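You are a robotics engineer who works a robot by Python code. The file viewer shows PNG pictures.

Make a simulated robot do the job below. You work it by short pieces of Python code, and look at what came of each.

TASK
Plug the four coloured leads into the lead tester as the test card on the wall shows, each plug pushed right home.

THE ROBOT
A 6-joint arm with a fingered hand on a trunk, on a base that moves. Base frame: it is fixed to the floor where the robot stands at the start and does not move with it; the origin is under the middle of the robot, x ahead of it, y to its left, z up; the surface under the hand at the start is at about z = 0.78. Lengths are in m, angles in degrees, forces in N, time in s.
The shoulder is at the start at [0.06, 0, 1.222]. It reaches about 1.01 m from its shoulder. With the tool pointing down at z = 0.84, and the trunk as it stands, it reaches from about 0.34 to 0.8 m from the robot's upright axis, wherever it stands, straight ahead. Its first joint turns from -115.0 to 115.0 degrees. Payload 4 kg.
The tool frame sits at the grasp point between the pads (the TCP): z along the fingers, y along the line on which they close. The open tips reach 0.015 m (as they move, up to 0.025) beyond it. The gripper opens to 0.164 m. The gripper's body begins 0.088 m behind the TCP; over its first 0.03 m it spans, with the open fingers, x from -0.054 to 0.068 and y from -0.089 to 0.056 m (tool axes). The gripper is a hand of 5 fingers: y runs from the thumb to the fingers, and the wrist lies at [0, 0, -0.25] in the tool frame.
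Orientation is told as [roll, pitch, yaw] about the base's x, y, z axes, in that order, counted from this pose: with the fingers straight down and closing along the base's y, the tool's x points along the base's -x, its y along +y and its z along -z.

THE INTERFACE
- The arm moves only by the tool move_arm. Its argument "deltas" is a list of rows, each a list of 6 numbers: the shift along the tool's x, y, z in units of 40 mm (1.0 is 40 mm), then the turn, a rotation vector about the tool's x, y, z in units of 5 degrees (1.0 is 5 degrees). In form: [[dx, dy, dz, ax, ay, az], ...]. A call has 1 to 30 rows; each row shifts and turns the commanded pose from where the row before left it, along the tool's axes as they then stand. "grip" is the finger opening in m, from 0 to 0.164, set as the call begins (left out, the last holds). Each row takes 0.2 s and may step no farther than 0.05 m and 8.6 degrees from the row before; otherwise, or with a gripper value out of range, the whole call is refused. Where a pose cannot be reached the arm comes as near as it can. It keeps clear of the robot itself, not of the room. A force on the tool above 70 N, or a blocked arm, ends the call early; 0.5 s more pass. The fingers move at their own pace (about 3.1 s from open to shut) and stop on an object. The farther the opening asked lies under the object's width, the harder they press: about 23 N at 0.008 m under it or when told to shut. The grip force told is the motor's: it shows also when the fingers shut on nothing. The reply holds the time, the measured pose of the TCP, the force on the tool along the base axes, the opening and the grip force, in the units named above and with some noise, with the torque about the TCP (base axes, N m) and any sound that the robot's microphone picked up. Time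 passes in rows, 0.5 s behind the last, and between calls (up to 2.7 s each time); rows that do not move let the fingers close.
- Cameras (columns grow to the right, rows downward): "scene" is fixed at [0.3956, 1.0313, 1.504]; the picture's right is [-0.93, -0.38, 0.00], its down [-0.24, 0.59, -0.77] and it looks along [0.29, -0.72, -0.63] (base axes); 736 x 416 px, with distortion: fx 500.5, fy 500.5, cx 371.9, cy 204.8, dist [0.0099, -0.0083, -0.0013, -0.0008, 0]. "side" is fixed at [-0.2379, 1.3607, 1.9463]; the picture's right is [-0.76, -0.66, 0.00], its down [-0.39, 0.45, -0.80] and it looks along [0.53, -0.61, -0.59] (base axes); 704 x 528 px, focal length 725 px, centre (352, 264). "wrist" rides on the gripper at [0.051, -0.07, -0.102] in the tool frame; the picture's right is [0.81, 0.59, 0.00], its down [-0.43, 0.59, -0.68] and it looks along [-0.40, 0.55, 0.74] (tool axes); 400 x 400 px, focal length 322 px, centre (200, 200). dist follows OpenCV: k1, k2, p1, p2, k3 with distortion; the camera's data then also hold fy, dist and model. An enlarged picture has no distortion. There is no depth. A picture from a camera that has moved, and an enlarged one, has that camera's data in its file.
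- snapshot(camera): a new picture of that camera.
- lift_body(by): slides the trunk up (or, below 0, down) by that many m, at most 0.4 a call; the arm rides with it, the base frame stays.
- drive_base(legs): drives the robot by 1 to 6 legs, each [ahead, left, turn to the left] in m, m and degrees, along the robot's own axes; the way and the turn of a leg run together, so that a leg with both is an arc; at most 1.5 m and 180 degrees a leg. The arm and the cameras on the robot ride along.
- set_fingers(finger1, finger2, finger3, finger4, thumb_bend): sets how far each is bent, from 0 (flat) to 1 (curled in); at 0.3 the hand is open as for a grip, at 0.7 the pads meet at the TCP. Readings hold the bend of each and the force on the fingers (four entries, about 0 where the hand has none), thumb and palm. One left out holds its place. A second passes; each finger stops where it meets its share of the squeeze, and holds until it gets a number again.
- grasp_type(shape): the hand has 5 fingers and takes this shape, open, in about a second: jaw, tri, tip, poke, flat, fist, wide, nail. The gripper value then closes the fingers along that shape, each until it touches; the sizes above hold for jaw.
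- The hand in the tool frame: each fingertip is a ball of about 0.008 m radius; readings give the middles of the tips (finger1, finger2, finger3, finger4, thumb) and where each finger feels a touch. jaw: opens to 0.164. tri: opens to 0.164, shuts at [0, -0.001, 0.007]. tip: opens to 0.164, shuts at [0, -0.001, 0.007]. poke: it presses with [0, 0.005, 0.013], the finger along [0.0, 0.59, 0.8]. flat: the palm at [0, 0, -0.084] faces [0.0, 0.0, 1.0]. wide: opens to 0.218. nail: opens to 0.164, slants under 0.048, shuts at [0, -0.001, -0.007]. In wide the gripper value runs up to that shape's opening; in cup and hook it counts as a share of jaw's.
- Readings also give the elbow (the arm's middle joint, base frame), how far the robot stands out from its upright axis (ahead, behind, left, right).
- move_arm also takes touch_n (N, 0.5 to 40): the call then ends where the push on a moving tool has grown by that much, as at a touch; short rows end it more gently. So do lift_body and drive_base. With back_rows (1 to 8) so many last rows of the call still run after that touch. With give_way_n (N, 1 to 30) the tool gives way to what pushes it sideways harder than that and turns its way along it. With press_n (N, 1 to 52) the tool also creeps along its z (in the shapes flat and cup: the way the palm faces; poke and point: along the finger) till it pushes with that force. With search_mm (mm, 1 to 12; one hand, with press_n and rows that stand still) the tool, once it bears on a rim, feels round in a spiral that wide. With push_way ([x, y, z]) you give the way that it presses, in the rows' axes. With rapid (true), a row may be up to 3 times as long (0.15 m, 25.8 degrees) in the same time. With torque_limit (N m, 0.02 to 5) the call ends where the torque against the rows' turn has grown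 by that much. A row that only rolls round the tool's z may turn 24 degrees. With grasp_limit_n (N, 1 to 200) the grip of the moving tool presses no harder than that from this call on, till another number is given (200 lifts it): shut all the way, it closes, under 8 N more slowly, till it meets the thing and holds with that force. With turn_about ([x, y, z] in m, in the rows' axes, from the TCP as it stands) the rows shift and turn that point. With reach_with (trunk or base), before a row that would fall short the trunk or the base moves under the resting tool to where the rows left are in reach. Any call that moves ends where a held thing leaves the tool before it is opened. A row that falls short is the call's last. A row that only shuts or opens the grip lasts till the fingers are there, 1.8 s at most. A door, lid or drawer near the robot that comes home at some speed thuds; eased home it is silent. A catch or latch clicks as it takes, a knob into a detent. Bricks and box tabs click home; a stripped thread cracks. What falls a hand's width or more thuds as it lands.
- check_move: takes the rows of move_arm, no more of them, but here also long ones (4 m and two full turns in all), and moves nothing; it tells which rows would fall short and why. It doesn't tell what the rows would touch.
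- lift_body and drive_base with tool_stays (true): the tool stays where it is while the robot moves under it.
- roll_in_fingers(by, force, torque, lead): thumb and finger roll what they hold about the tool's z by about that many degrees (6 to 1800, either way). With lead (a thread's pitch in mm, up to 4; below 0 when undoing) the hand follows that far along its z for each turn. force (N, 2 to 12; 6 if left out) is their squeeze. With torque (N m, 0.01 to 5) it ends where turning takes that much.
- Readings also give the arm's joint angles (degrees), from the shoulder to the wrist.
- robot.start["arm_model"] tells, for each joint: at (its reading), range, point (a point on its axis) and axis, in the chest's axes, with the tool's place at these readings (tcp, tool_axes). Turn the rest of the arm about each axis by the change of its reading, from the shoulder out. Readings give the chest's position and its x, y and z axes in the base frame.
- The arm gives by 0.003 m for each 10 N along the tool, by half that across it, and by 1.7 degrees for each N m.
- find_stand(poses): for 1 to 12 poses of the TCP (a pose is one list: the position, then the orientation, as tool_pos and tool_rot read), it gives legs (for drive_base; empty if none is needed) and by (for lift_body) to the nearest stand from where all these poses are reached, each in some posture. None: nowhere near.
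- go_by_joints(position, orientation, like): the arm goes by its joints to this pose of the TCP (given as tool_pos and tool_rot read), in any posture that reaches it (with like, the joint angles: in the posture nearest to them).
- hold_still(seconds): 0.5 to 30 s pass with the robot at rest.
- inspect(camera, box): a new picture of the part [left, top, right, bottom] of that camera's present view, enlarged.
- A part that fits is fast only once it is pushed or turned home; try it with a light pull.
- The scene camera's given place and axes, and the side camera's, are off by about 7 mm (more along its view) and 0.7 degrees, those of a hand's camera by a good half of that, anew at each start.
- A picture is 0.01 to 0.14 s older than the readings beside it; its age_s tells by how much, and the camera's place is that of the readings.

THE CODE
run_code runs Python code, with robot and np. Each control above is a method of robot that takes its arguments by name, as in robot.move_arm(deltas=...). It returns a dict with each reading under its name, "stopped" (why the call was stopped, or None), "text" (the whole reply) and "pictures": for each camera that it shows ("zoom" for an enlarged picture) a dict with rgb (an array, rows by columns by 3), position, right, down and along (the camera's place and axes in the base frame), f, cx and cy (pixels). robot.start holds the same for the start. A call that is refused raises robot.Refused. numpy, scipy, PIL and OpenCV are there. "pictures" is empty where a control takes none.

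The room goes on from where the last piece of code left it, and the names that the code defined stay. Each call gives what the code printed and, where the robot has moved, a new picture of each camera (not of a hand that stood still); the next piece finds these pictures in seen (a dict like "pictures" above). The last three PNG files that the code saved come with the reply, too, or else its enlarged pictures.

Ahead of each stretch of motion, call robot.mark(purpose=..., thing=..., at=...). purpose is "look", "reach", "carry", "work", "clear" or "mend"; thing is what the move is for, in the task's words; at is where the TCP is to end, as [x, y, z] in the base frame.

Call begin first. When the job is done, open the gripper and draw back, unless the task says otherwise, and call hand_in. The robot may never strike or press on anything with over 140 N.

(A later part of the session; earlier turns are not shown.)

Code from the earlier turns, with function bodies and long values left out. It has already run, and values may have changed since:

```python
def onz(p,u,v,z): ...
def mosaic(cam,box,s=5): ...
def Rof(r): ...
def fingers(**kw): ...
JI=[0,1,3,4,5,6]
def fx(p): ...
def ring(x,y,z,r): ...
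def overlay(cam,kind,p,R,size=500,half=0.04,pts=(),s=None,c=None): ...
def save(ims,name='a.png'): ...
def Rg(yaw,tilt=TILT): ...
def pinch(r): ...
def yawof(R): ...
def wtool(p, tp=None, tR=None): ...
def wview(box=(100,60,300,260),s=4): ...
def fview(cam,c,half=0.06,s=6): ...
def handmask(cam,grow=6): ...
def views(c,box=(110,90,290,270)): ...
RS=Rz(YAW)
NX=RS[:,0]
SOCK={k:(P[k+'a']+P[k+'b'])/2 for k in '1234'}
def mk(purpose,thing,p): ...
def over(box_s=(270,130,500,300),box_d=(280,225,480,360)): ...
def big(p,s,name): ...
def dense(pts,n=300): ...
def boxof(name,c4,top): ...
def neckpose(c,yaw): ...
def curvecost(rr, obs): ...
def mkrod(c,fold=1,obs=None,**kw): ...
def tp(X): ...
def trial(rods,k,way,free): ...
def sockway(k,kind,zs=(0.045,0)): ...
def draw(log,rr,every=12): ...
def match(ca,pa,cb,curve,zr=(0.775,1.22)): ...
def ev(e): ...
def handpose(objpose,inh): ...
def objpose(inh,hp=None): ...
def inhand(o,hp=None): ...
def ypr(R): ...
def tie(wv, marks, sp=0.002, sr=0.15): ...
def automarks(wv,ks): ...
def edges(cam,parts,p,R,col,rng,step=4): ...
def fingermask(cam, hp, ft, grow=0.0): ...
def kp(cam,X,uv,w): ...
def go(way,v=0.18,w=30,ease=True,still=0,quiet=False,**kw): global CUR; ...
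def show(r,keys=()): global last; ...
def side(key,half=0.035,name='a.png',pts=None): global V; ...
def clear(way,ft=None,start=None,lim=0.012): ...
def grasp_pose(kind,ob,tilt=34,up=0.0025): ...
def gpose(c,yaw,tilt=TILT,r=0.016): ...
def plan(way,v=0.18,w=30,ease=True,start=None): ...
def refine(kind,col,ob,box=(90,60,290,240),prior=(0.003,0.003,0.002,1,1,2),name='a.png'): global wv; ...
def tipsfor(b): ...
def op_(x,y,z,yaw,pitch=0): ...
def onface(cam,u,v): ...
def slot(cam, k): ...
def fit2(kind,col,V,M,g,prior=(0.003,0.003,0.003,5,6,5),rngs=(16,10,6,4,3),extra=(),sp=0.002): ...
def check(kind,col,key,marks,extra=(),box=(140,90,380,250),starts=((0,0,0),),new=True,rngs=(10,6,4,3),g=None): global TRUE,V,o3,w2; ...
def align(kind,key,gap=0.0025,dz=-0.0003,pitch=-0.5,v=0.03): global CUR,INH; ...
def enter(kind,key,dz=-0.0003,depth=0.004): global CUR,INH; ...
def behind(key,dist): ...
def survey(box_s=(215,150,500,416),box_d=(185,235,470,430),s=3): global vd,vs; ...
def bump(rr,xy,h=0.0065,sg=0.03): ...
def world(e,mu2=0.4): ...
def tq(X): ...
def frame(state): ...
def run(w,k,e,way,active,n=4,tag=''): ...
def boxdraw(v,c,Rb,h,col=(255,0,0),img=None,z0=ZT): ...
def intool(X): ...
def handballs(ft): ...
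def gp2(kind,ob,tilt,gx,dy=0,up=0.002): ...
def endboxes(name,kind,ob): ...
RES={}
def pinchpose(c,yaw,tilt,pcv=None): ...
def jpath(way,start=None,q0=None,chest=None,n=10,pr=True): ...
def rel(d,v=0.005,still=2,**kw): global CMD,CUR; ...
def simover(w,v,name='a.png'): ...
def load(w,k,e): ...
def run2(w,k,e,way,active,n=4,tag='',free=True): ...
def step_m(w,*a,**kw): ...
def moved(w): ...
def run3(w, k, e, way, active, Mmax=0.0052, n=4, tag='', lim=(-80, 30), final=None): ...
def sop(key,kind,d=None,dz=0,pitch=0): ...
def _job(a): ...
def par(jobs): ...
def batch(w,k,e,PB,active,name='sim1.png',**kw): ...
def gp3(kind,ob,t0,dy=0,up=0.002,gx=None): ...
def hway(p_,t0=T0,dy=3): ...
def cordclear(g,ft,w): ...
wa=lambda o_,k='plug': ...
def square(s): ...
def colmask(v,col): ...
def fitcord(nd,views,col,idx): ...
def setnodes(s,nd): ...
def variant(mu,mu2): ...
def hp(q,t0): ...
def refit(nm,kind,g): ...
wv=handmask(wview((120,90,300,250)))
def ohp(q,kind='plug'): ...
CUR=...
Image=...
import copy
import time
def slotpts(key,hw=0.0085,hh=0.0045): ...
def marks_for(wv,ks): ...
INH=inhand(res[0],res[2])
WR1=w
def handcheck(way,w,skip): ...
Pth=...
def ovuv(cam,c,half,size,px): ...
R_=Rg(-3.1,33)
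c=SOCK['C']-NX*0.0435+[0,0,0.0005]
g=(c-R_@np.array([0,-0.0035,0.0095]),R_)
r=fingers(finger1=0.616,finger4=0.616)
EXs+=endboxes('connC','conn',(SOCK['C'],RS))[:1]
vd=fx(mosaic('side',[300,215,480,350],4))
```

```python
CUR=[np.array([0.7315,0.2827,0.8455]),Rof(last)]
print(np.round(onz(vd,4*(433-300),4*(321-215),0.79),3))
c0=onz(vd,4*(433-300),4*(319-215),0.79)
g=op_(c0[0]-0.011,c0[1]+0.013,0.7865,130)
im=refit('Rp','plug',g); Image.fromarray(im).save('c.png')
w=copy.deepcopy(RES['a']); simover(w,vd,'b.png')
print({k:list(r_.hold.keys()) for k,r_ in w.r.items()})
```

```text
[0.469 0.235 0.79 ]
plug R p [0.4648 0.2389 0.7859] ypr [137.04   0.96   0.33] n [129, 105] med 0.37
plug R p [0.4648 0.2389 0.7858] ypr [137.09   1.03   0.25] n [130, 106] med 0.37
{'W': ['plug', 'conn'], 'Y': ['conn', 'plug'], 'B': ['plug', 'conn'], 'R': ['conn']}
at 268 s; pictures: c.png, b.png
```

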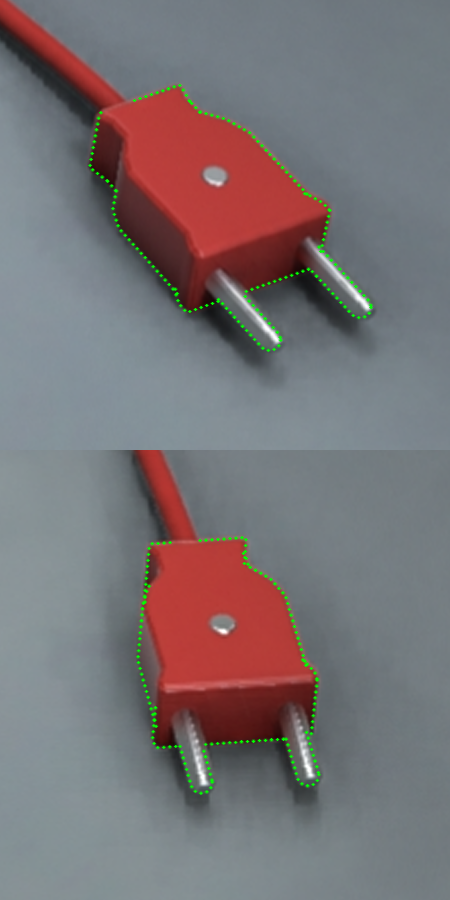

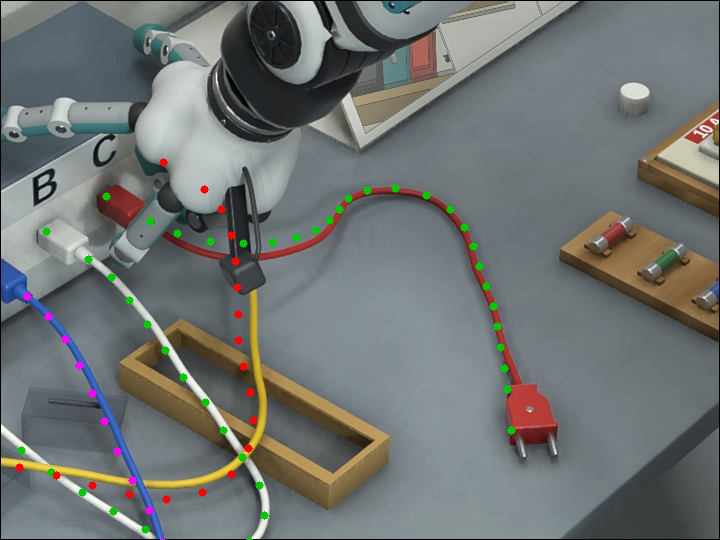

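```python
obp=op_(0.4648,0.2389,0.7863,137.1)
am=robot.start['arm_model']; print([ (j.get('range')) for j in am['joints']] if 'joints' in am else am)
print(last['chest position'], [l for l in last['text'].split('\n') if 'allow' in l or 'stands out' in l])
for t0 in (35,31):
  for dch in ([0,0,0],[0,0,0.08],[0,-0.06,0],[0,-0.06,0.05],[0,-0.12,0]):
    g=gp3('plug',obp,t0,gx=-0.034); hov=(g[0]+[0,0,0.036],g[1])
    way=[(CUR[0]+[-0.003,0.0,0.04],CUR[1]),pinchpose((0.68,0.27,0.92),30,24),pinchpose((0.56,0.23,0.88),95,30),hov]
    ch=np.array(last['chest position'])+dch
    Q=jpath(way,chest=ch,pr=False); Q2=jpath([g],start=hov,q0=Q[-1,:7],chest=ch,pr=False)
    print(t0,dch,np.round(Q[-1,JI]).astype(int),round(Q[-1,7],4),np.round(Q2[-1,JI]).astype(int),round(Q2[-1,7],4))
```

```text
{'at': [-17.12, 6.94, 0.0, 120.71, 0.01, 52.35, -72.89], 'range': [[-112.0, 112.0], [-18.0, 155.0], [0.0, 0.0], [2.0, 147.0], [-164.0, 164.0], [-81.0, 81.0], [-172.0, 172.0]], 'point': [[0.059, -0.0014, -0.0996], [0.0589, -0.0015, 0.0004], [0.071, 0.0021, 0.1055], [0.1363, 0.022, 0.346], [0.2569, 0.0592, 0.298], [0.4651, 0.1235, 0.1303], [0.4652, 0.1236, 0.0603]], 'axis': [[0.0009, 0.0012, -1.0], [-0.2943, 0.9557, 0.0009], [0.0, 0.0, 0.0], [-0.2943, 0.9557, 0.0009], [0.7573, 0.2338, -0.6098], [-0.2942, 0.9557, 0.0011], [0.001, 0.0014, -1.0]], 'slides': [False, False, False, False, False, False, False], 'tcp': [0.4653, 0.1238, -0.1197], 'tool_axes': [[-1.0, -0.0001, -0.001], [-0.0001, 1.0, 0.0014], [0.001, 0.0014, -1.0]]}
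[0.0813, 0.3288, 0.9928] ['stands out: [0.742, 0.328, 0.308, 0.308]']
35 [0, 0, 0] [  25   25  109   10   79 -167] 0.0 [  25   29  110   11   75 -168] 0.0
35 [0, 0, 0.08] [  25   34  110   11   70 -169] 0.0 [  25   39  109   11   66 -169] 0.0
35 [0, -0.06, 0] [  18   22  114   14   77 -163] 0.0 [  18   26  114   15   72 -164] 0.0
35 [0, -0.06, 0.05] [  18   28  114   15   71 -164] 0.0 [  18   33  114   15   67 -165] 0.0
35 [0, -0.12, 0] [  11   20  117   18   74 -158] 0.0 [  11   25  117   19   70 -160] 0.0
31 [0, 0, 0] [  24   22  112   10   75 -166] 0.0 [  24   26  113   10   71 -167] 0.0
31 [0, 0, 0.08] [  24   31  113   10   66 -168] 0.0 [  24   36  112   11   62 -169] 0.0
31 [0, -0.06, 0] [  17   20  116   13   73 -162] 0.0 [  17   24  117   14   69 -163] 0.0
31 [0, -0.06, 0.05] [  17   25  117   14   67 -163] 0.0 [  17   30  117   14   63 -164] 0.0
31 [0, -0.12, 0] [  10   18  119   17   71 -157] 0.0 [  10   22  120   18   66 -158] 0.0
at 268 s; pictures: none, as the robot has not moved
```

```python
vs=fx(mosaic('scene',[330,150,520,290],4))
w=copy.deepcopy(RES['a']); sR=w.r['R']
w.move('R','plug',[(obp[0]+[0,0,0.0004],obp[1])],active=['R']); w.settle(20,active=['R'])
ndR=fitcord(sR.nodes(),[vs,vd],'R',list(range(2,22))); print(np.round((ndR-sR.nodes())*1000).astype(int).tolist())
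setnodes(sR,ndR); w.settle(30,active=['R','Y']); del sR.hold['plug']; w.settle(30,active=['R','Y'])
print(sR.end('plug')[0],ypr(sR.end('plug')[1])); simover(w,vd,'b.png'); WR2=w
S0=(0.488,0.217,0.803,137,-2)
E1=sop('1','plug')
PB={'a':[S0,(0.50,0.25,0.85,120,-12),(0.53,0.33,0.89,95,-20),(0.57,0.45,0.90,65,-20),(0.64,0.57,0.88,35,-14),(0.71,0.64,0.85,5,-5),E1],
    'b':[S0,(0.50,0.24,0.86,115,-15),(0.54,0.31,0.93,85,-28),(0.60,0.45,0.95,55,-28),(0.66,0.57,0.91,30,-18),(0.715,0.64,0.86,5,-6),E1],
    'c':[S0,(0.48,0.26,0.84,115,-10),(0.48,0.35,0.86,85,-14),(0.53,0.48,0.87,60,-14),(0.62,0.59,0.86,30,-10),(0.705,0.645,0.845,5,-4),E1]}
t=time.time()
batch(WR2,'R','plug',PB,['R','B','W','Y'],n=6,final=[(SOCK['1'],RS)],Mmax=0.006)
print(time.time()-t)
```

```text
[[0, 0, 0], [0, 0, 0], [0, 0, -1], [0, 1, -1], [0, 1, -1], [0, 0, 0], [0, 0, 0], [0, 0, -1], [0, 0, 0], [0, 0, 0], [0, 1, 0], [0, 2, 3], [-6, 7, 8], [-17, 7, 15], [-20, 5, 21], [-13, 6, 18], [-4, 6, 1], [2, 6, -11], [5, 6, -13], [5, 6, -11], [3, 6, -9], [-1, 6, -5], [0, 0, 0], [0, 0, 0], [0, 0, 0]]
[0.4647 0.239  0.7865] [137.1  -1.1  -0.5]
a 46s moved {'frame': (np.float64(11.2), -10.1), 'cov1': (np.float64(1.0), -5.2)} end load [-1.  -0.3 21.2]
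    slip[max torque]: 0[0 0 0] 0[ 0 -1  1] 0[ 0 -2  1] 0[ 0 -2  1] 0[ 0 -2  7] 0[-1 -2 18] 0[-1 -2 21]
b 47s moved {'cov1': (np.float64(1.0), -5.2)} end load [-1.  -0.3 21.1]
    slip[max torque]: 0[0 0 0] 0[ 0 -2  2] 0[ 0 -3  2] 0[ 0 -4  1] 0[ 0 -3  6] 0[-1 -3 18] 0[-1 -2 21]
c 45s moved {'frame': (np.float64(16.6), -18.3), 'cov1': (np.float64(1.0), -5.2)} end load [-1.  -0.3 21. ]
    slip[max torque]: 0[0 0 0] 0[ 0 -1  2] 0[ 0 -2  4] 0[ 0 -2  5] 0[-1 -2 18] 0[-1 -2 18] 0[-1 -2 21]
138.78432059288025
at 268 s; pictures: b.png
```

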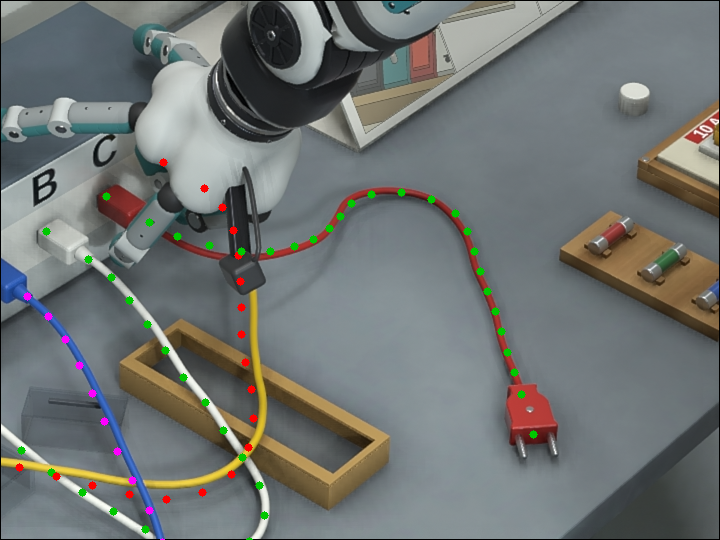

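View /workdir/runs/start0/sim1.png

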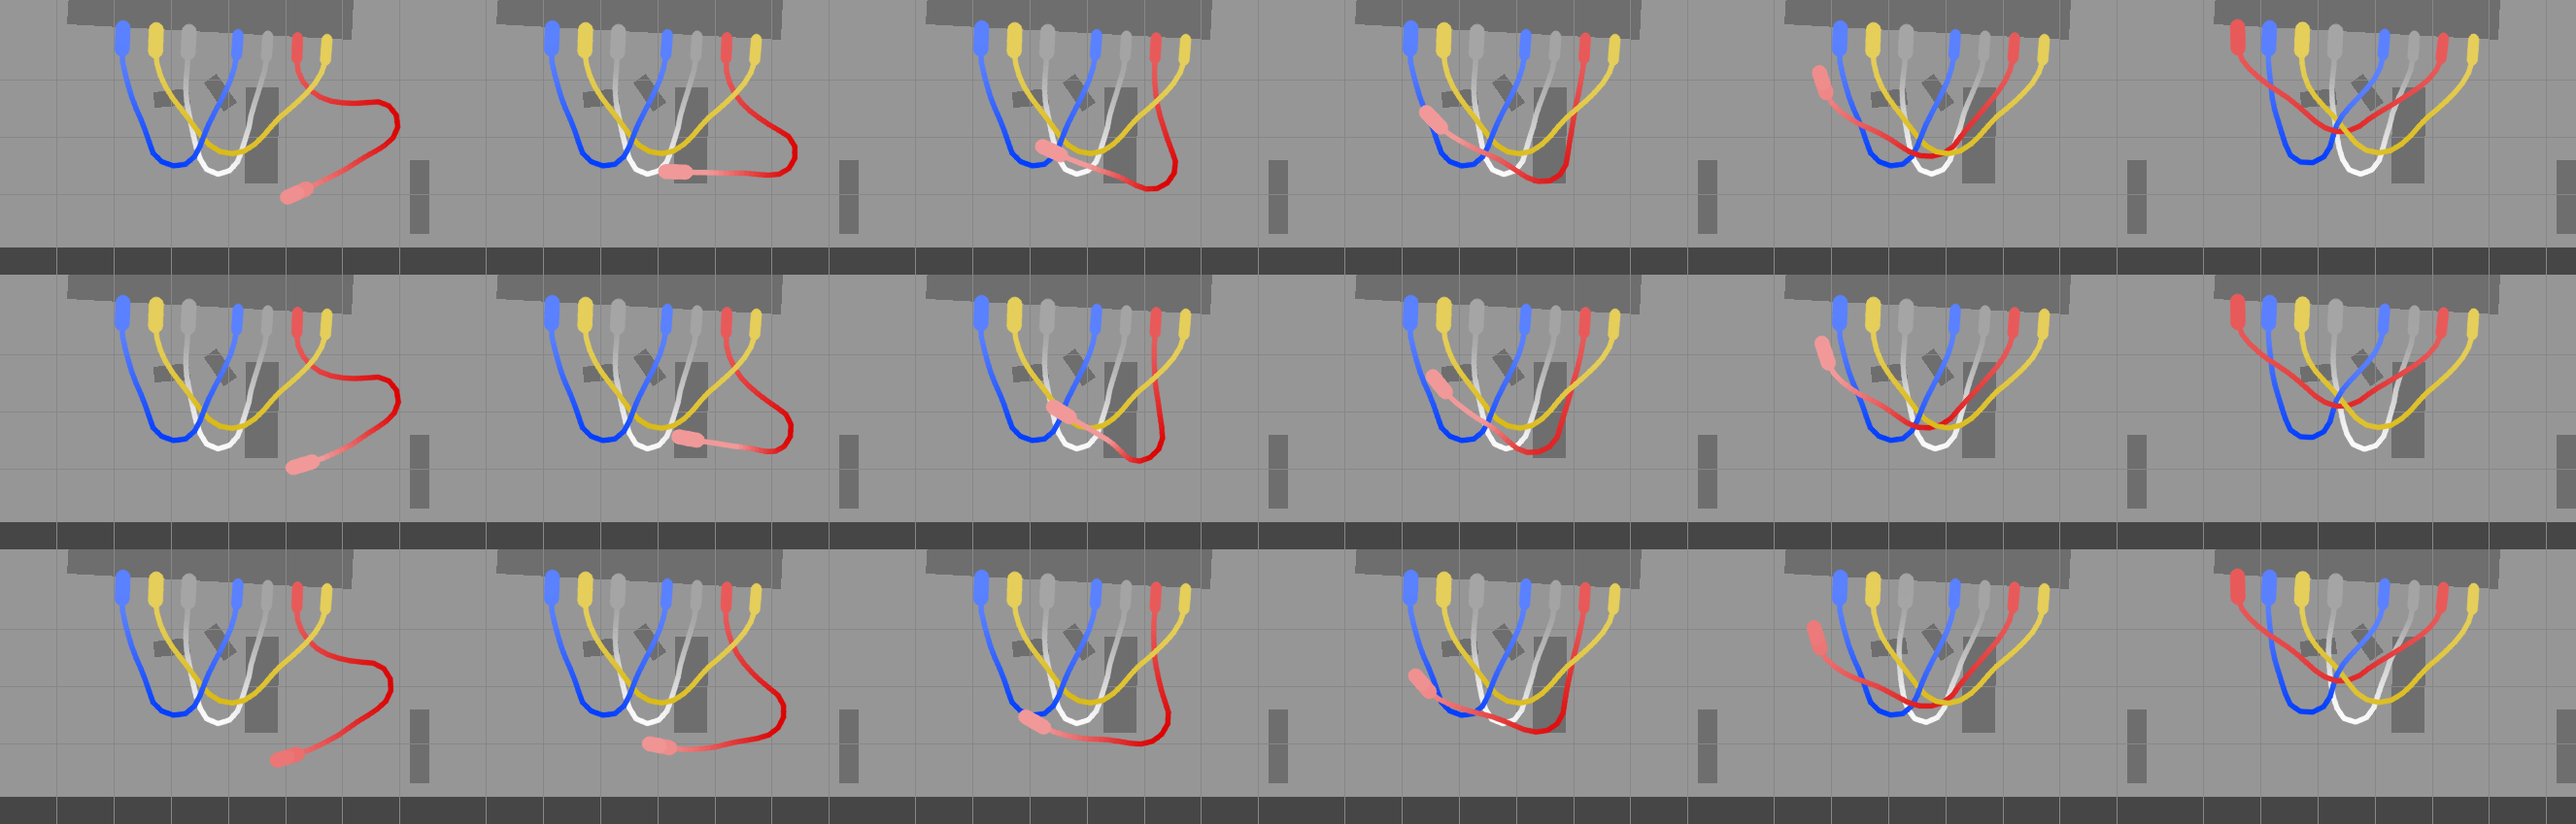

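```python
w=copy.deepcopy(RES['a']) if False else copy.deepcopy(WR1)
w2_,_=run3(WR1,'R','conn',Pth,['R','Y'],Mmax=0.01,n=2,final=[(SOCK['C'],RS)],tag='redo')[:2]
w=w2_; sR=w.r['R']
w.move('R','plug',[(obp[0]+[0,0,0.0004],obp[1])],active=['R','Y']); w.settle(20,active=['R','Y']); del sR.hold['plug']; w.settle(30,active=['R','Y'])
print(np.round(sR.nodes()[17:],3).tolist()); print(np.round(w.r['Y'].nodes()[19:],3).tolist()); WR2=w
gP=gp3('plug',obp,34,gx=-0.034); INHs=INH; INH=inhand((obp[0]+obp[1][:,0]*0.004,obp[1]),gP)
PB={'a':[S0,(0.497,0.235,0.85,118,-8),(0.53,0.30,0.92,88,-20),(0.59,0.43,0.945,60,-18),(0.66,0.56,0.92,36,-9),(0.715,0.635,0.865,8,-3),E1],
    'b':[S0,(0.50,0.235,0.85,118,-8),(0.55,0.29,0.92,88,-20),(0.62,0.41,0.945,62,-18),(0.68,0.54,0.925,38,-9),(0.72,0.63,0.87,10,-3),E1]}
qg=np.array([25,29,0,110,11,75,-168.])
for k in PB:
    way=[ohp(q,'plug') for q in PB[k]]; print(k); Q=jpath(way,start=gP,q0=qg,n=14); print(Q[:,5].max(),np.abs(Q[:,4]).max())
batch(WR2,'R','plug',PB,['R','B','W','Y'],n=6,final=[(SOCK['1'],RS)],Mmax=0.006)
```

```text
redo 7s moved {'cov1': (np.float64(1.0), -5.2)} end load [ 0.5 -0.8 11.2]
    slip[max torque]: 0[ 0 -2  0] 0[ 0 -3  5] 0[ 1 -4 10] 0[ 1 -5 12] 0[ 1 -5 13]
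    R plug [0.477 0.245 0.786] [130.1  -1.   -0.9] min x 0.478
[[0.672, 0.195, 0.81], [0.671, 0.215, 0.816], [0.674, 0.235, 0.822], [0.683, 0.253, 0.828], [0.698, 0.268, 0.831], [0.716, 0.278, 0.833], [0.737, 0.281, 0.834], [0.776, 0.28, 0.834]]
[[0.665, 0.28, 0.817], [0.68, 0.264, 0.821], [0.696, 0.25, 0.826], [0.714, 0.238, 0.83], [0.735, 0.231, 0.833], [0.773, 0.228, 0.833]]
a
[  25   28  110   10   76 -167] 
[  27   27  108   15   82 -163] 
[  29   25  109   21   84 -157] 
[  32   22  111   29   86 -151] 
[  32   18  114   37   86 -145] 
[  32   14  119   46   83 -139] 
[  26    6  127   56   72 -130] 
[  16   -1  132   65   59 -121] 
[   1   -3  134   71   40 -106] 
[-13   1 130  67  22 -86] 
[-23   6 123  33  10 -39] 
[-30  14 116 -31  13  39] 
[-34  22 107 -44  22  63] 
[-36  31  97 -43  31  73] 
86.2020765357973 71.14957437368975
b
[  25   28  110   10   76 -167] 
[  27   27  107   15   82 -163] 
[  29   25  108   21   84 -156] 
[  31   23  109   29   86 -151] 
[  32   20  111   38   87 -144] 
[  31   17  115   46   84 -138] 
[  25   10  121   55   73 -129] 
[  16    4  126   64   59 -120] 
[   2    2  128   68   41 -105] 
[-11   4 125  63  24 -84] 
[-20   8 120  35  13 -42] 
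[-29  16 114 -25  14  32] 
[-33  23 106 -41  22  60] 
[-36  31  97 -43  31  73] 
86.71592996386329 68.41901263554932
a 59s moved {'cov1': (np.float64(1.0), -5.2)} end load [-0.8 -0.9 14.4]
    slip[max torque]: 0[0 1 0] 0[ 0 -2  2] 0[ 0 -4  2] 0[ 0 -5  1] 0[ 0 -5  4] 0[-1 -4 12] 0[-1 -3 15]
b 51s moved {'cov1': (np.float64(1.0), -5.2)} end load [-0.8 -0.9 14.4]
    slip[max torque]: 0[0 1 0] 0[ 0 -2  2] 0[ 0 -4  2] 0[ 0 -5 -2] 0[ 0 -5  2] 0[-1 -4 11] 0[-1 -3 15]
at 268 s; pictures: none, as the robot has not moved
```

View /workdir/runs/start0/sim1.png

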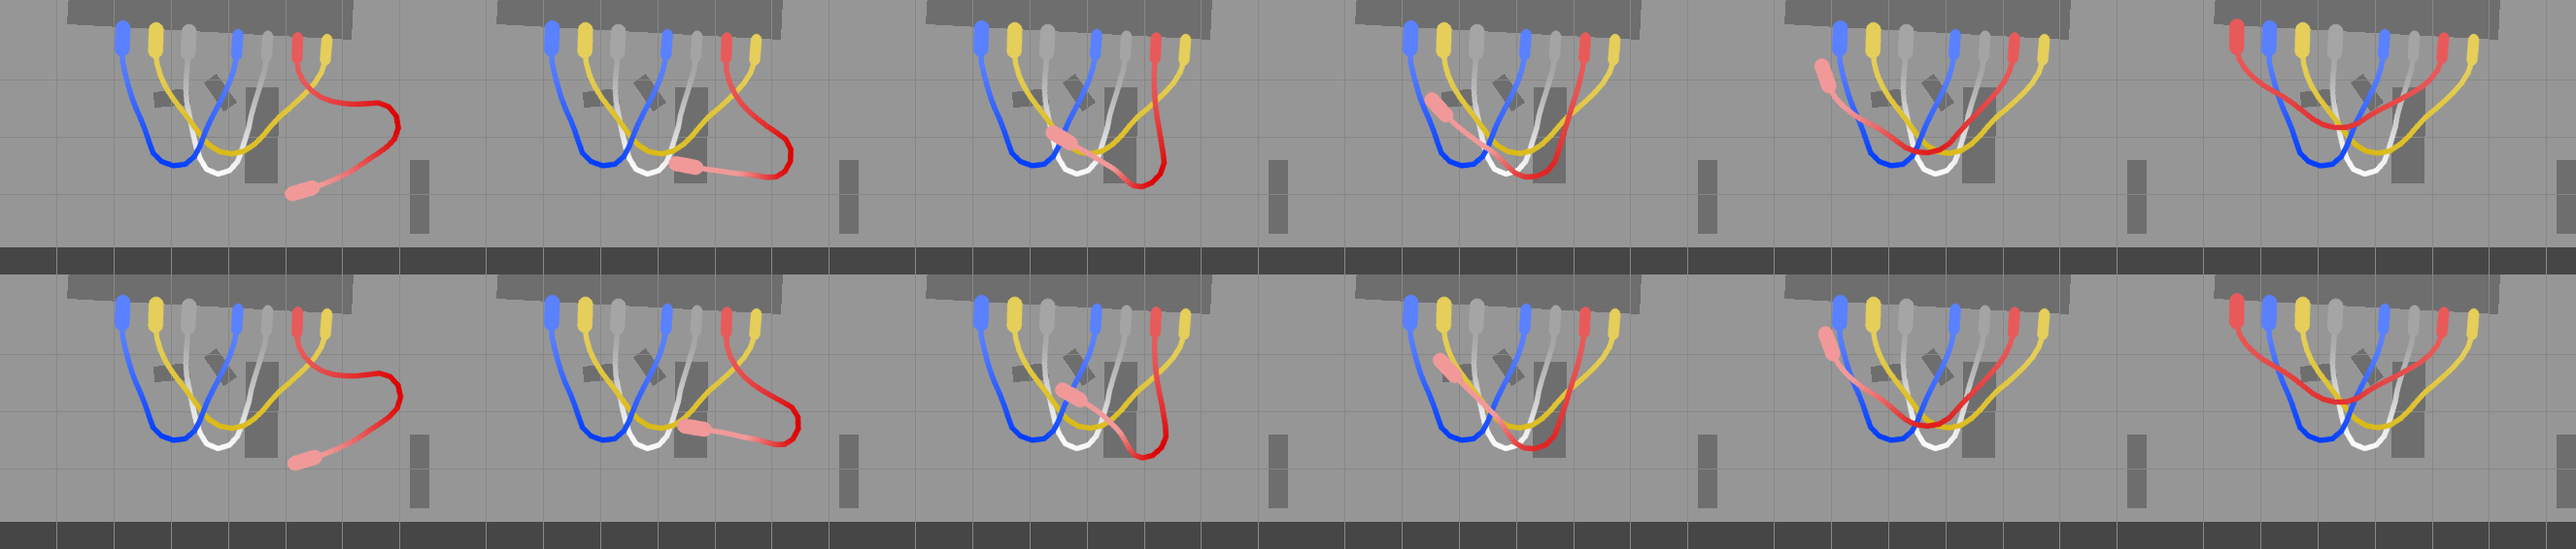

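```python
INH=INHs
g=gp3('plug',obp,34,gx=-0.034); hov=(g[0]+[0,0,0.032],g[1])
way=[(CUR[0]+[-0.002,0.0,0.04],CUR[1]),pinchpose((0.69,0.275,0.915),28,25),pinchpose((0.565,0.23,0.875),98,29),hov]
Q=jpath(way,n=8); print(Q[:,5].max()); clear(way); handcheck(way,WR2,'-'); print(cordclear(g,last['fingertips'],WR2))
mk('reach','red lead plug',g[0])
r=go(way,v=0.2,w=42)
o=refine('plug','R',obp,box=(90,40,310,240))
```

```text
[  5  17 117   4  12  -5] 
[  9  11 114  20  29 -36] 
[ 14  11 111  26  43 -63] 
[ 19  12 111  32  54 -91] 
[  24   15  110   31   64 -113] 
[  26   18  109   26   71 -133] 
[  26   21  108   19   77 -150] 
[  25   25  110   10   78 -167] 
77.97196112901003
clearance mm {'connB/f1': 9.5, 'connD/f4': 11.1}
{}
{}
time 273.0 | tool_pos [0.4895, 0.2133, 0.8307] | contact_force [-0.7, -0.1, 0.0] | finger forces [0.0, 0.0, 0.0, 0.1, 0.0, 0.0] | joint angles [24.8, 24.9, 0.0, 109.9, 10.2, 78.1, -167.3] | stopped None
rows 20 err mm [-0.1 -2.6 -0.6] deg [0.14 0.15 0.3 ] pinch tips [0.0243, -0.0078, 0.0076] [-0.025, -0.0091, 0.0068]
cam-based tool pos [0.4894 0.2124 0.8315] reading [0.4895, 0.2133, 0.8307] CUR [0.4895 0.2148 0.831 ]
plug R p [0.4635 0.2403 0.7873] ypr [137.32  -0.03   0.31] n [136] med 0.25
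offset mm [-1.3  1.4  1. ] [ 0.2 -0.   0.3]
at 273 s; pictures: scene, wrist, side, a.png
```

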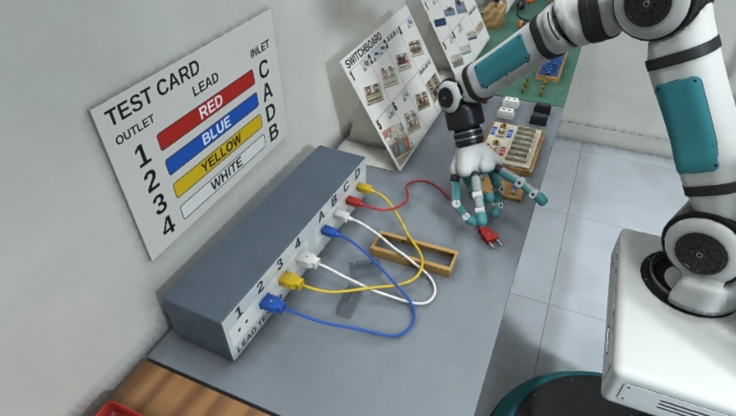

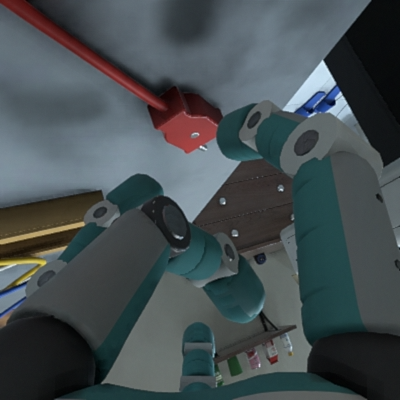

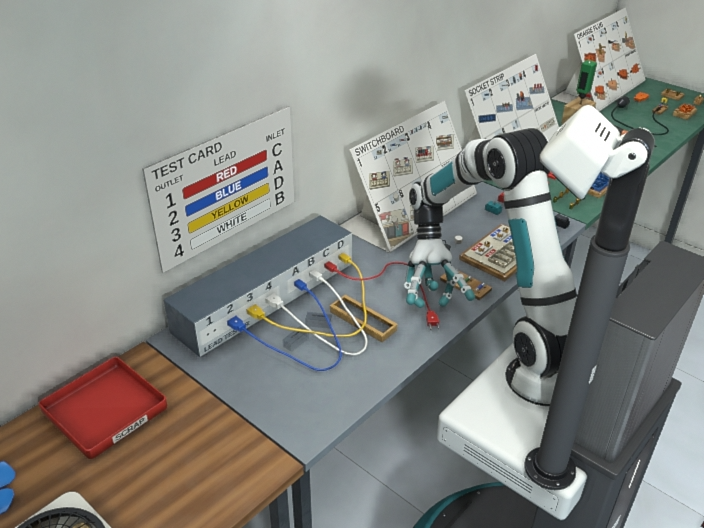

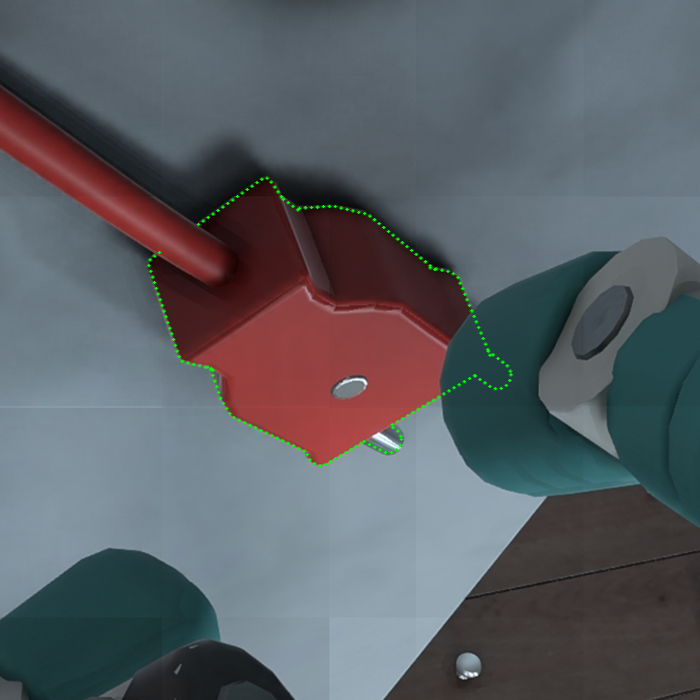

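```python
CUR[0]=CUR[0]-(wa(o,'plug')-wa(obp,'plug'))*[1,1,0.7]
g=gp3('plug',obp,34,gx=-0.034); clear([g],lim=0.006)
r=go([g],v=0.045,w=12)
r=fingers(finger1=0.72,finger4=0.72)
o=refine('plug','R',(obp[0]+obp[1][:,0]*0.004,obp[1]),box=(110,90,310,250))
Vv=[wv,handmask(fview('scene',o[0],0.04)),handmask(fview('side',o[0],0.04))]
for c in Vv[1:]: c['mask']|=fingermask(c,CUR,last['fingertips'])
res=fit2('plug','R',Vv,[],o,rngs=(12,8,5,3)); print(res[0][0],ypr(res[0][1]),res[3],res[4],np.round(res[5][6:9]*1000,1))
save([overlay(c,'plug',*res[0],size=600,half=0.04) for c in [res[1]]+Vv[1:]])
INH=inhand(res[0],res[2]); print(INH[0],ypr((Rg(0,34)@INH[1])))
pm=(np.array(last['fingertips'][0])+np.array(last['fingertips'][3]))/2; print('pinch in object',np.round(INH[1].T@(pm-INH[0])*1000,1))
```

```text
clearance mm {'table/f1': 0.9, 'table/f4': 1.3}
time 274.7 | tool_pos [0.4883, 0.2171, 0.8008] | contact_force [-0.2, 0.0, 0.5] | finger forces [0.1, 0.0, 0.0, 0.1, 0.1, 0.1] | joint angles [24.5, 28.0, 0.0, 110.8, 10.5, 74.2, -167.8] | stopped None
rows 6 err mm [-1.3  1.2  1.5] deg [0.14 0.15 0.2 ] pinch tips [0.0243, -0.0078, 0.0076] [-0.025, -0.0091, 0.0068]
time 276.0 | tool_pos [0.4886, 0.2167, 0.8014] | contact_force [0.7, -0.9, 3.0] | opening 0.0473 | gripper_force 4.8 | bend [0.65, 0.02, 0.04, 0.65, 1.0] | finger forces [5.1, 0.0, 0.0, 4.8, 0.1, 0.1] | fingertips [[0.0157, -0.0037, 0.0097], [0.0693, 0.0952, -0.0112], [-0.0683, 0.0952, -0.0102], [-0.0151, -0.0038, 0.0089], [0.0005, 0.0283, -0.0419]] | stopped None | *mean force [0.27, -0.23, 0.7] | *touch [[0.0093, -0.0032, 0.0105], None, None, [-0.0097, -0.0029, 0.0093], None]
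cam-based tool pos [0.4881 0.2173 0.802 ] reading [0.4886, 0.2167, 0.8014] CUR [0.4896 0.2159 0.7993]
plug R p [0.4628 0.2414 0.7857] ypr [137.22  -0.04   0.16] n [73] med 0.31
offset mm [ 0.9 -0.2 -0.6] [ 0.1 -0.   0.2]
[0.4627 0.2415 0.786 ] [136.7   0.2   0.3] 187 [72, 87, 68] [-0.4  0.4  0.2]
[-0.0004  0.0228  0.0316] [-0.4  0.2  0.3]
pinch in object [-34.5   0.5   3.5]
at 276 s; pictures: scene, wrist, side, a.png
```

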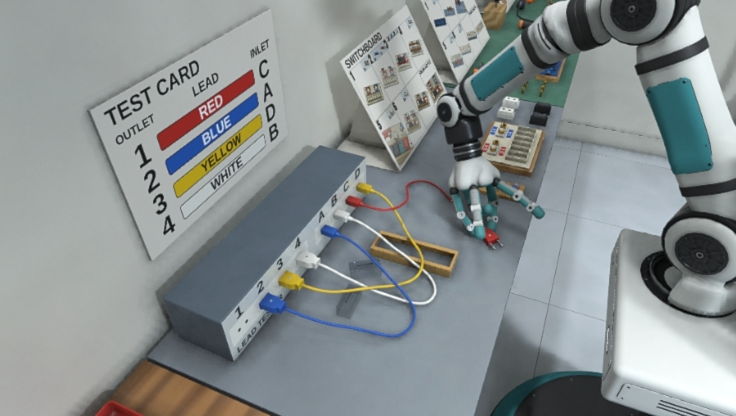

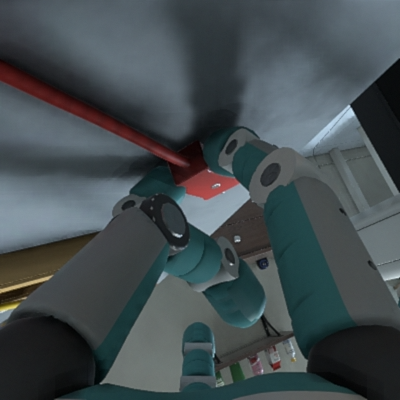

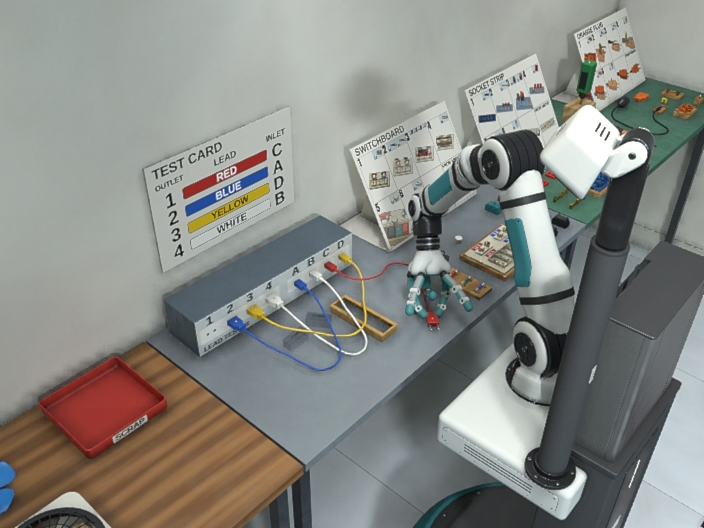

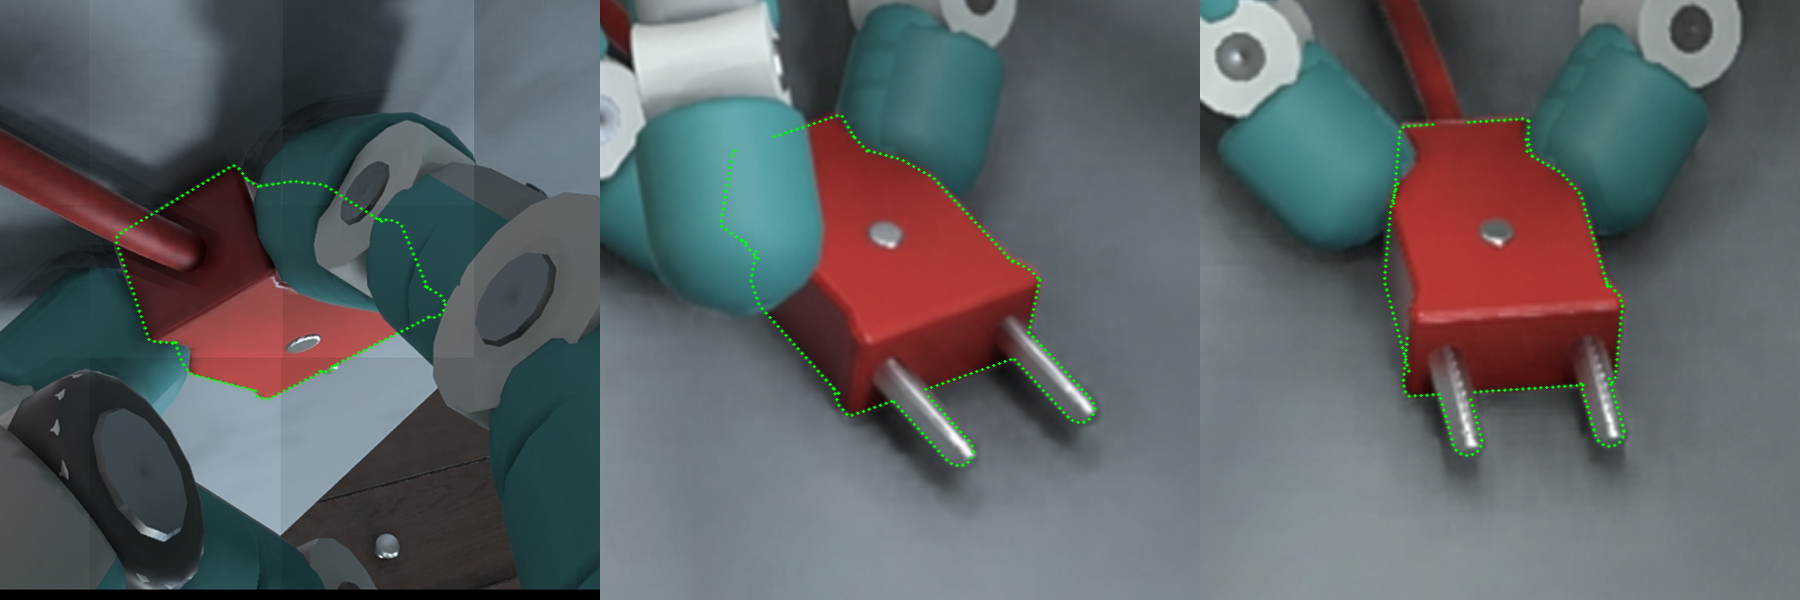

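```python
CUR[0]=res[2][0].copy()
E1=sop('1','plug',d=0.031,dz=0.001,pitch=0); E1=(E1[0],E1[1],E1[2],E1[3]-2,0)
PB={'a':[(0.487,0.221,0.803,131,0),(0.497,0.235,0.838,110,-3),(0.535,0.295,0.905,82,-18),(0.595,0.425,0.935,60,-24),(0.665,0.555,0.905,38,-13),(0.715,0.632,0.858,8,-5),E1],
    'b':[(0.487,0.221,0.803,131,0),(0.497,0.235,0.838,110,-3),(0.535,0.295,0.905,82,-18),(0.595,0.42,0.925,60,-22),(0.665,0.555,0.89,38,-12),(0.715,0.632,0.853,8,-4),E1]}
for k in PB:
    way=[ohp(q,'plug') for q in PB[k]]; print(k); Q=jpath(way,n=12); print(Q[:,5].max(),np.abs(Q[:,4]).max(),Q[:,5].min()); clear(way); handcheck(way,WR2,'R')
batch(WR2,'R','plug',PB,['R','B','W','Y'],n=6,final=[(SOCK['1'],RS)],Mmax=0.006)
```

```text
a
[  25   28  111   11   74 -167] 
[  28   24  112   17   76 -160] 
[  30   21  114   24   76 -153] 
[  33   18  116   34   79 -147] 
[  33   15  120   45   79 -141] 
[  27    8  128   58   71 -134] 
[  14    2  135   77   56 -128] 
[  -5    2  134   87   32 -116] 
[-19   7 127  88  11 -99] 
[-29  15 119 -50   6  55] 
[-34  23 109 -54  20  73] 
[-37  32  97 -44  33  75] 
79.38195628059233 89.53308783197471 2.1322449392870877
clearance mm {'table/f1': 3.5, 'table/f4': 4.3}
{}
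b
[  25   28  111   11   74 -167] 
[  28   24  112   17   76 -160] 
[  30   21  114   24   76 -153] 
[  33   18  116   34   79 -147] 
[  33   15  120   45   79 -141] 
[  27    8  128   59   70 -134] 
[  14    2  135   75   55 -128] 
[  -5    3  134   87   32 -117] 
[ -19    9  127   91   12 -103] 
[-28  15 119 -46   6  51] 
[-34  23 109 -52  20  70] 
[-37  32  97 -44  33  75] 
79.55061887995527 91.21706512632456 2.0658687872603845
clearance mm {'table/f1': 3.5, 'table/f4': 4.3}
{}
a 40s moved {'cov1': (np.float64(1.0), -5.2)} end load [-0.8 -0.9 14.4]
    slip[max torque]: 0[ 0 -1  1] 0[ 0 -2  3] 0[ 0 -3  3] 0[ 0 -4  2] 0[ 0 -4  4] 0[-1 -3 12] 0[-1 -2 16]
b 44s moved {'frame': (np.float64(2.0), -1.0), 'cov1': (np.float64(1.0), -5.2)} end load [-0.8 -0.9 14.4]
    slip[max torque]: 0[ 0 -1  1] 0[ 0 -2  3] 0[ 0 -3  3] 0[ 0 -3  2] 0[ 0 -3  4] 0[-1 -3 12] 0[-1 -2 16]
at 276 s; pictures: none, as the robot has not moved
```

```python
Pth2=[(0.487,0.221,0.803,131,0),(0.497,0.235,0.838,110,-3),(0.535,0.295,0.907,82,-18),(0.597,0.425,0.938,62,-22),(0.672,0.56,0.905,40,-9),(0.717,0.634,0.858,9,-3),E1]
way=[ohp(q,'plug') for q in Pth2]; Q=jpath(way,n=12); print(Q[:,5].max(),np.abs(Q[:,4]).max(),Q[:,5].min()); clear(way)
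mk('carry','red lead plug to outlet 1',way[-1][0])
r=fingers(finger1=0.72,finger4=0.72)
rows=plan(way,0.12,28); print(len(rows))
r=go(way,v=0.12,w=28)
check('plug','R','1',['1b'],starts=((0,0,0),(5,-4,0),(5,-12,0)))
```

```text
[  25   28  111   11   74 -167] 
[  28   24  112   17   76 -160] 
[  31   21  114   25   77 -152] 
[  33   18  116   34   79 -147] 
[  33   14  120   45   79 -140] 
[  26    7  128   58   71 -132] 
[  12    2  133   73   55 -124] 
[  -6    3  130   77   32 -107] 
[-19   9 123  60  14 -73] 
[-28  15 116 -18   9  21] 
[-34  23 108 -45  20  63] 
[-37  32  97 -44  33  75] 
79.52140042815043 76.97421847274505 7.6832425862828275
clearance mm {'table/f1': 3.5, 'table/f4': 4.3}
time 277.1 | tool_pos [0.4891, 0.2173, 0.8] | contact_force [1.0, 0.1, 1.3] | opening 0.0462 | gripper_force 7.2 | bend [0.65, 0.02, 0.04, 0.65, 1.0] | finger forces [7.3, 0.1, 0.0, 7.2, 0.0, 0.0] | fingertips [[0.0133, -0.0029, 0.0094], [0.0693, 0.0952, -0.0112], [-0.0683, 0.0952, -0.0102], [-0.0153, -0.0023, 0.0099], [0.0005, 0.0283, -0.0419]] | stopped None | *mean force [0.44, -0.75, 1.25] | *touch [[0.0091, -0.0017, 0.0093], None, None, [-0.009, -0.0018, 0.0092], None]
34
time 286.1 | tool_pos [0.7283, 0.6489, 0.8518] | contact_force [-0.4, 0.0, -0.1] | finger forces [7.2, 0.0, 0.0, 7.3, 0.0, 0.0] | joint angles [-36.8, 30.7, 0.0, 97.2, -43.8, 32.8, 74.6] | stopped None | *touch [[0.0091, -0.0024, 0.01], None, None, [-0.0084, -0.0028, 0.0089], None]
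rows 34 err mm [0.3 1.3 3.8] deg [-0.19 -0.11  0.11] pinch tips [0.0136, -0.0028, 0.01] [-0.0141, -0.0026, 0.0089]
cam-based tool pos [0.7273 0.6488 0.8505] reading [0.7283, 0.6489, 0.8518] CUR [0.7281 0.6481 0.8495]
(0, 0, 0) tip rel mm [-11.4   2.1   1.2] [ 0.2 -0.9 -1. ] inl 171 [71, 97, 63] hand [ 0.8  1.4 -2.2]
(5, -4, 0) tip rel mm [-11.5   2.1   1.2] [ 0.2 -0.9 -0.9] inl 172 [70, 96, 63] hand [ 0.8  1.3 -2.2]
(5, -12, 0) tip rel mm [-11.5   2.2   1.3] [ 0.4 -1.1 -0.8] inl 172 [71, 96, 63] hand [ 0.5  1.5 -2.1]
at 286 s; pictures: scene, wrist, side, a.png
```

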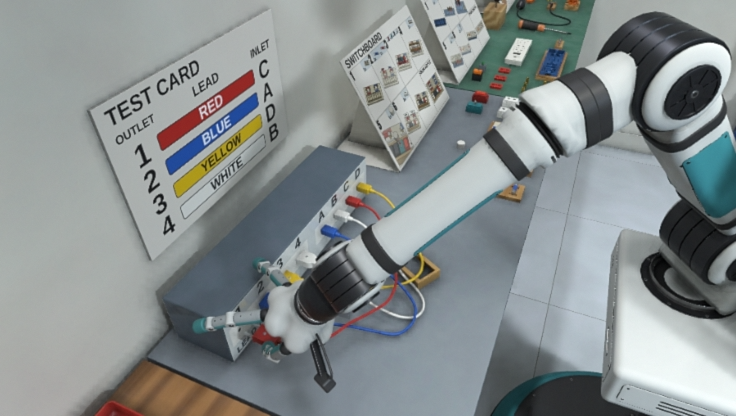

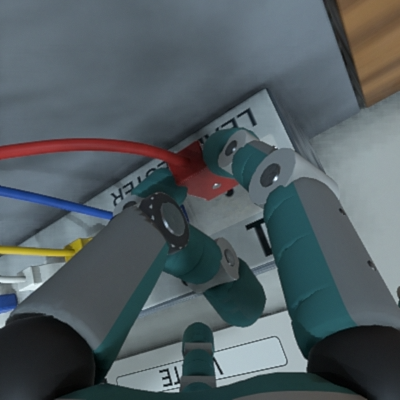

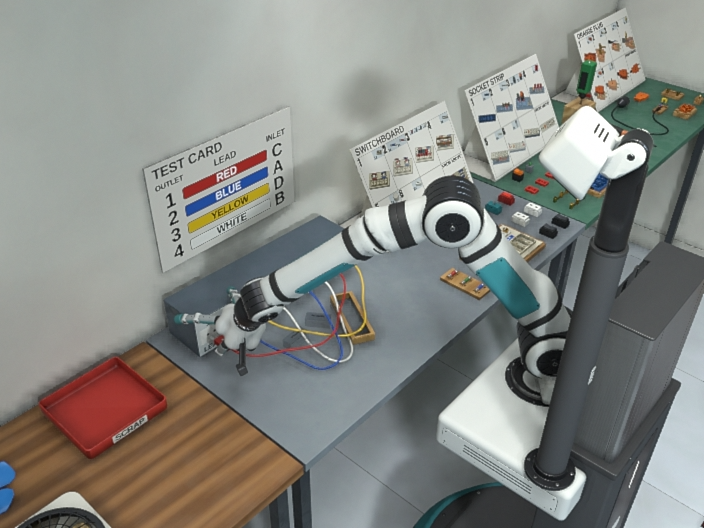

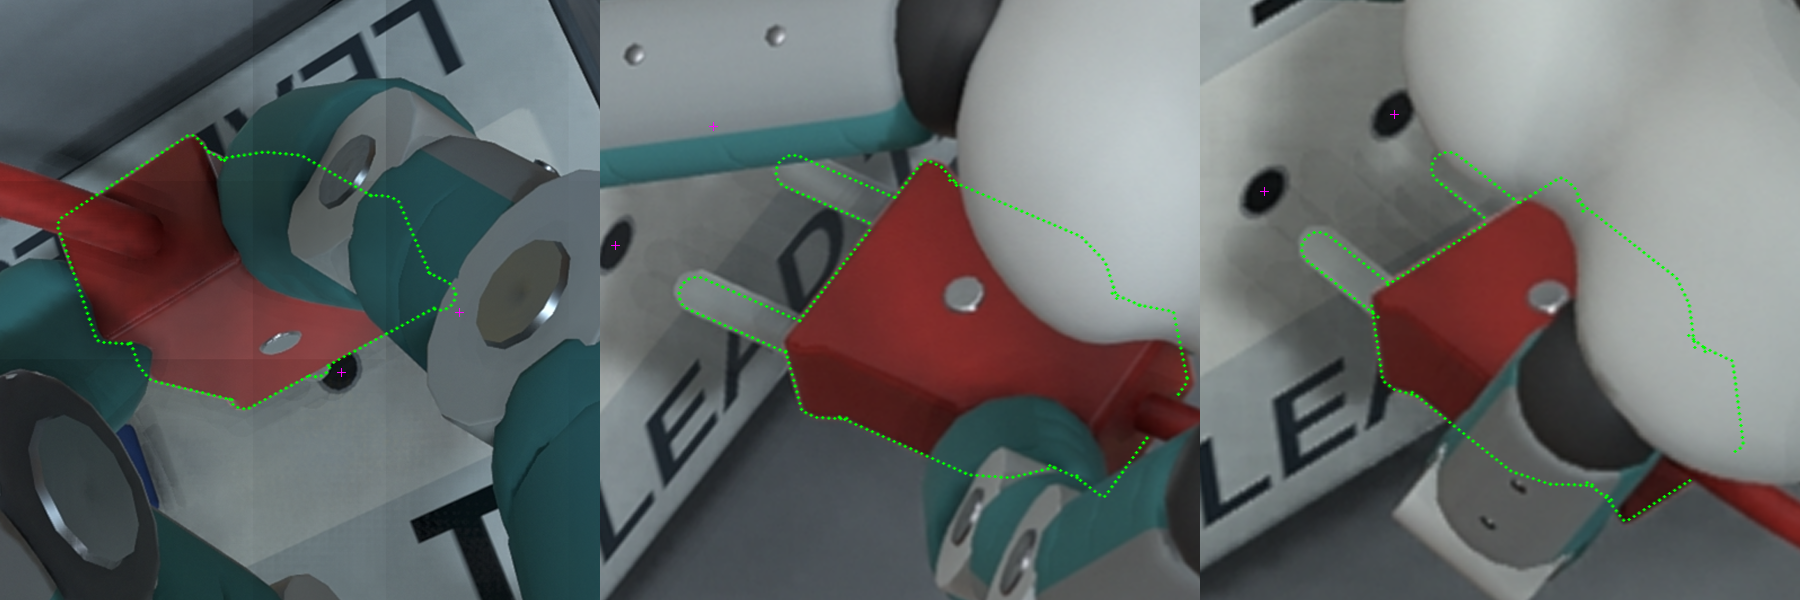

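```python
mk('carry','red lead plug to outlet 1',CUR[0]+NX*0.009)
r=align('plug','1',pitch=0,dz=0)
check('plug','R','1',[])
```

```text
clearance mm {'plug2/f4': 7.3}
time 287.2 | tool_pos [0.737, 0.6459, 0.8504] | contact_force [-0.3, -0.3, -0.1] | finger forces [7.2, 0.1, 0.0, 7.3, 0.0, 0.0] | joint angles [-35.6, 31.3, 0.0, 96.0, -41.3, 32.2, 72.0] | stopped None | *touch [[0.0093, -0.0028, 0.0103], None, None, [-0.009, -0.0026, 0.0095], None]
rows 4 err mm [-1.  -0.9  3.5] deg [-0.04 -0.29 -0.07] pinch tips [0.0136, -0.0028, 0.01] [-0.0141, -0.0026, 0.0089]
cam-based tool pos [0.7359 0.6444 0.8505] reading [0.737, 0.6459, 0.8504] CUR [0.738  0.6468 0.8469]
(0, 0, 0) tip rel mm [-2.8 -0.5 -0. ] [-0.  -0.  -0.3] inl 173 [72, 102, 66] hand [-0.6 -0.3  0.1]
at 287 s; pictures: scene, wrist, side, a.png
```

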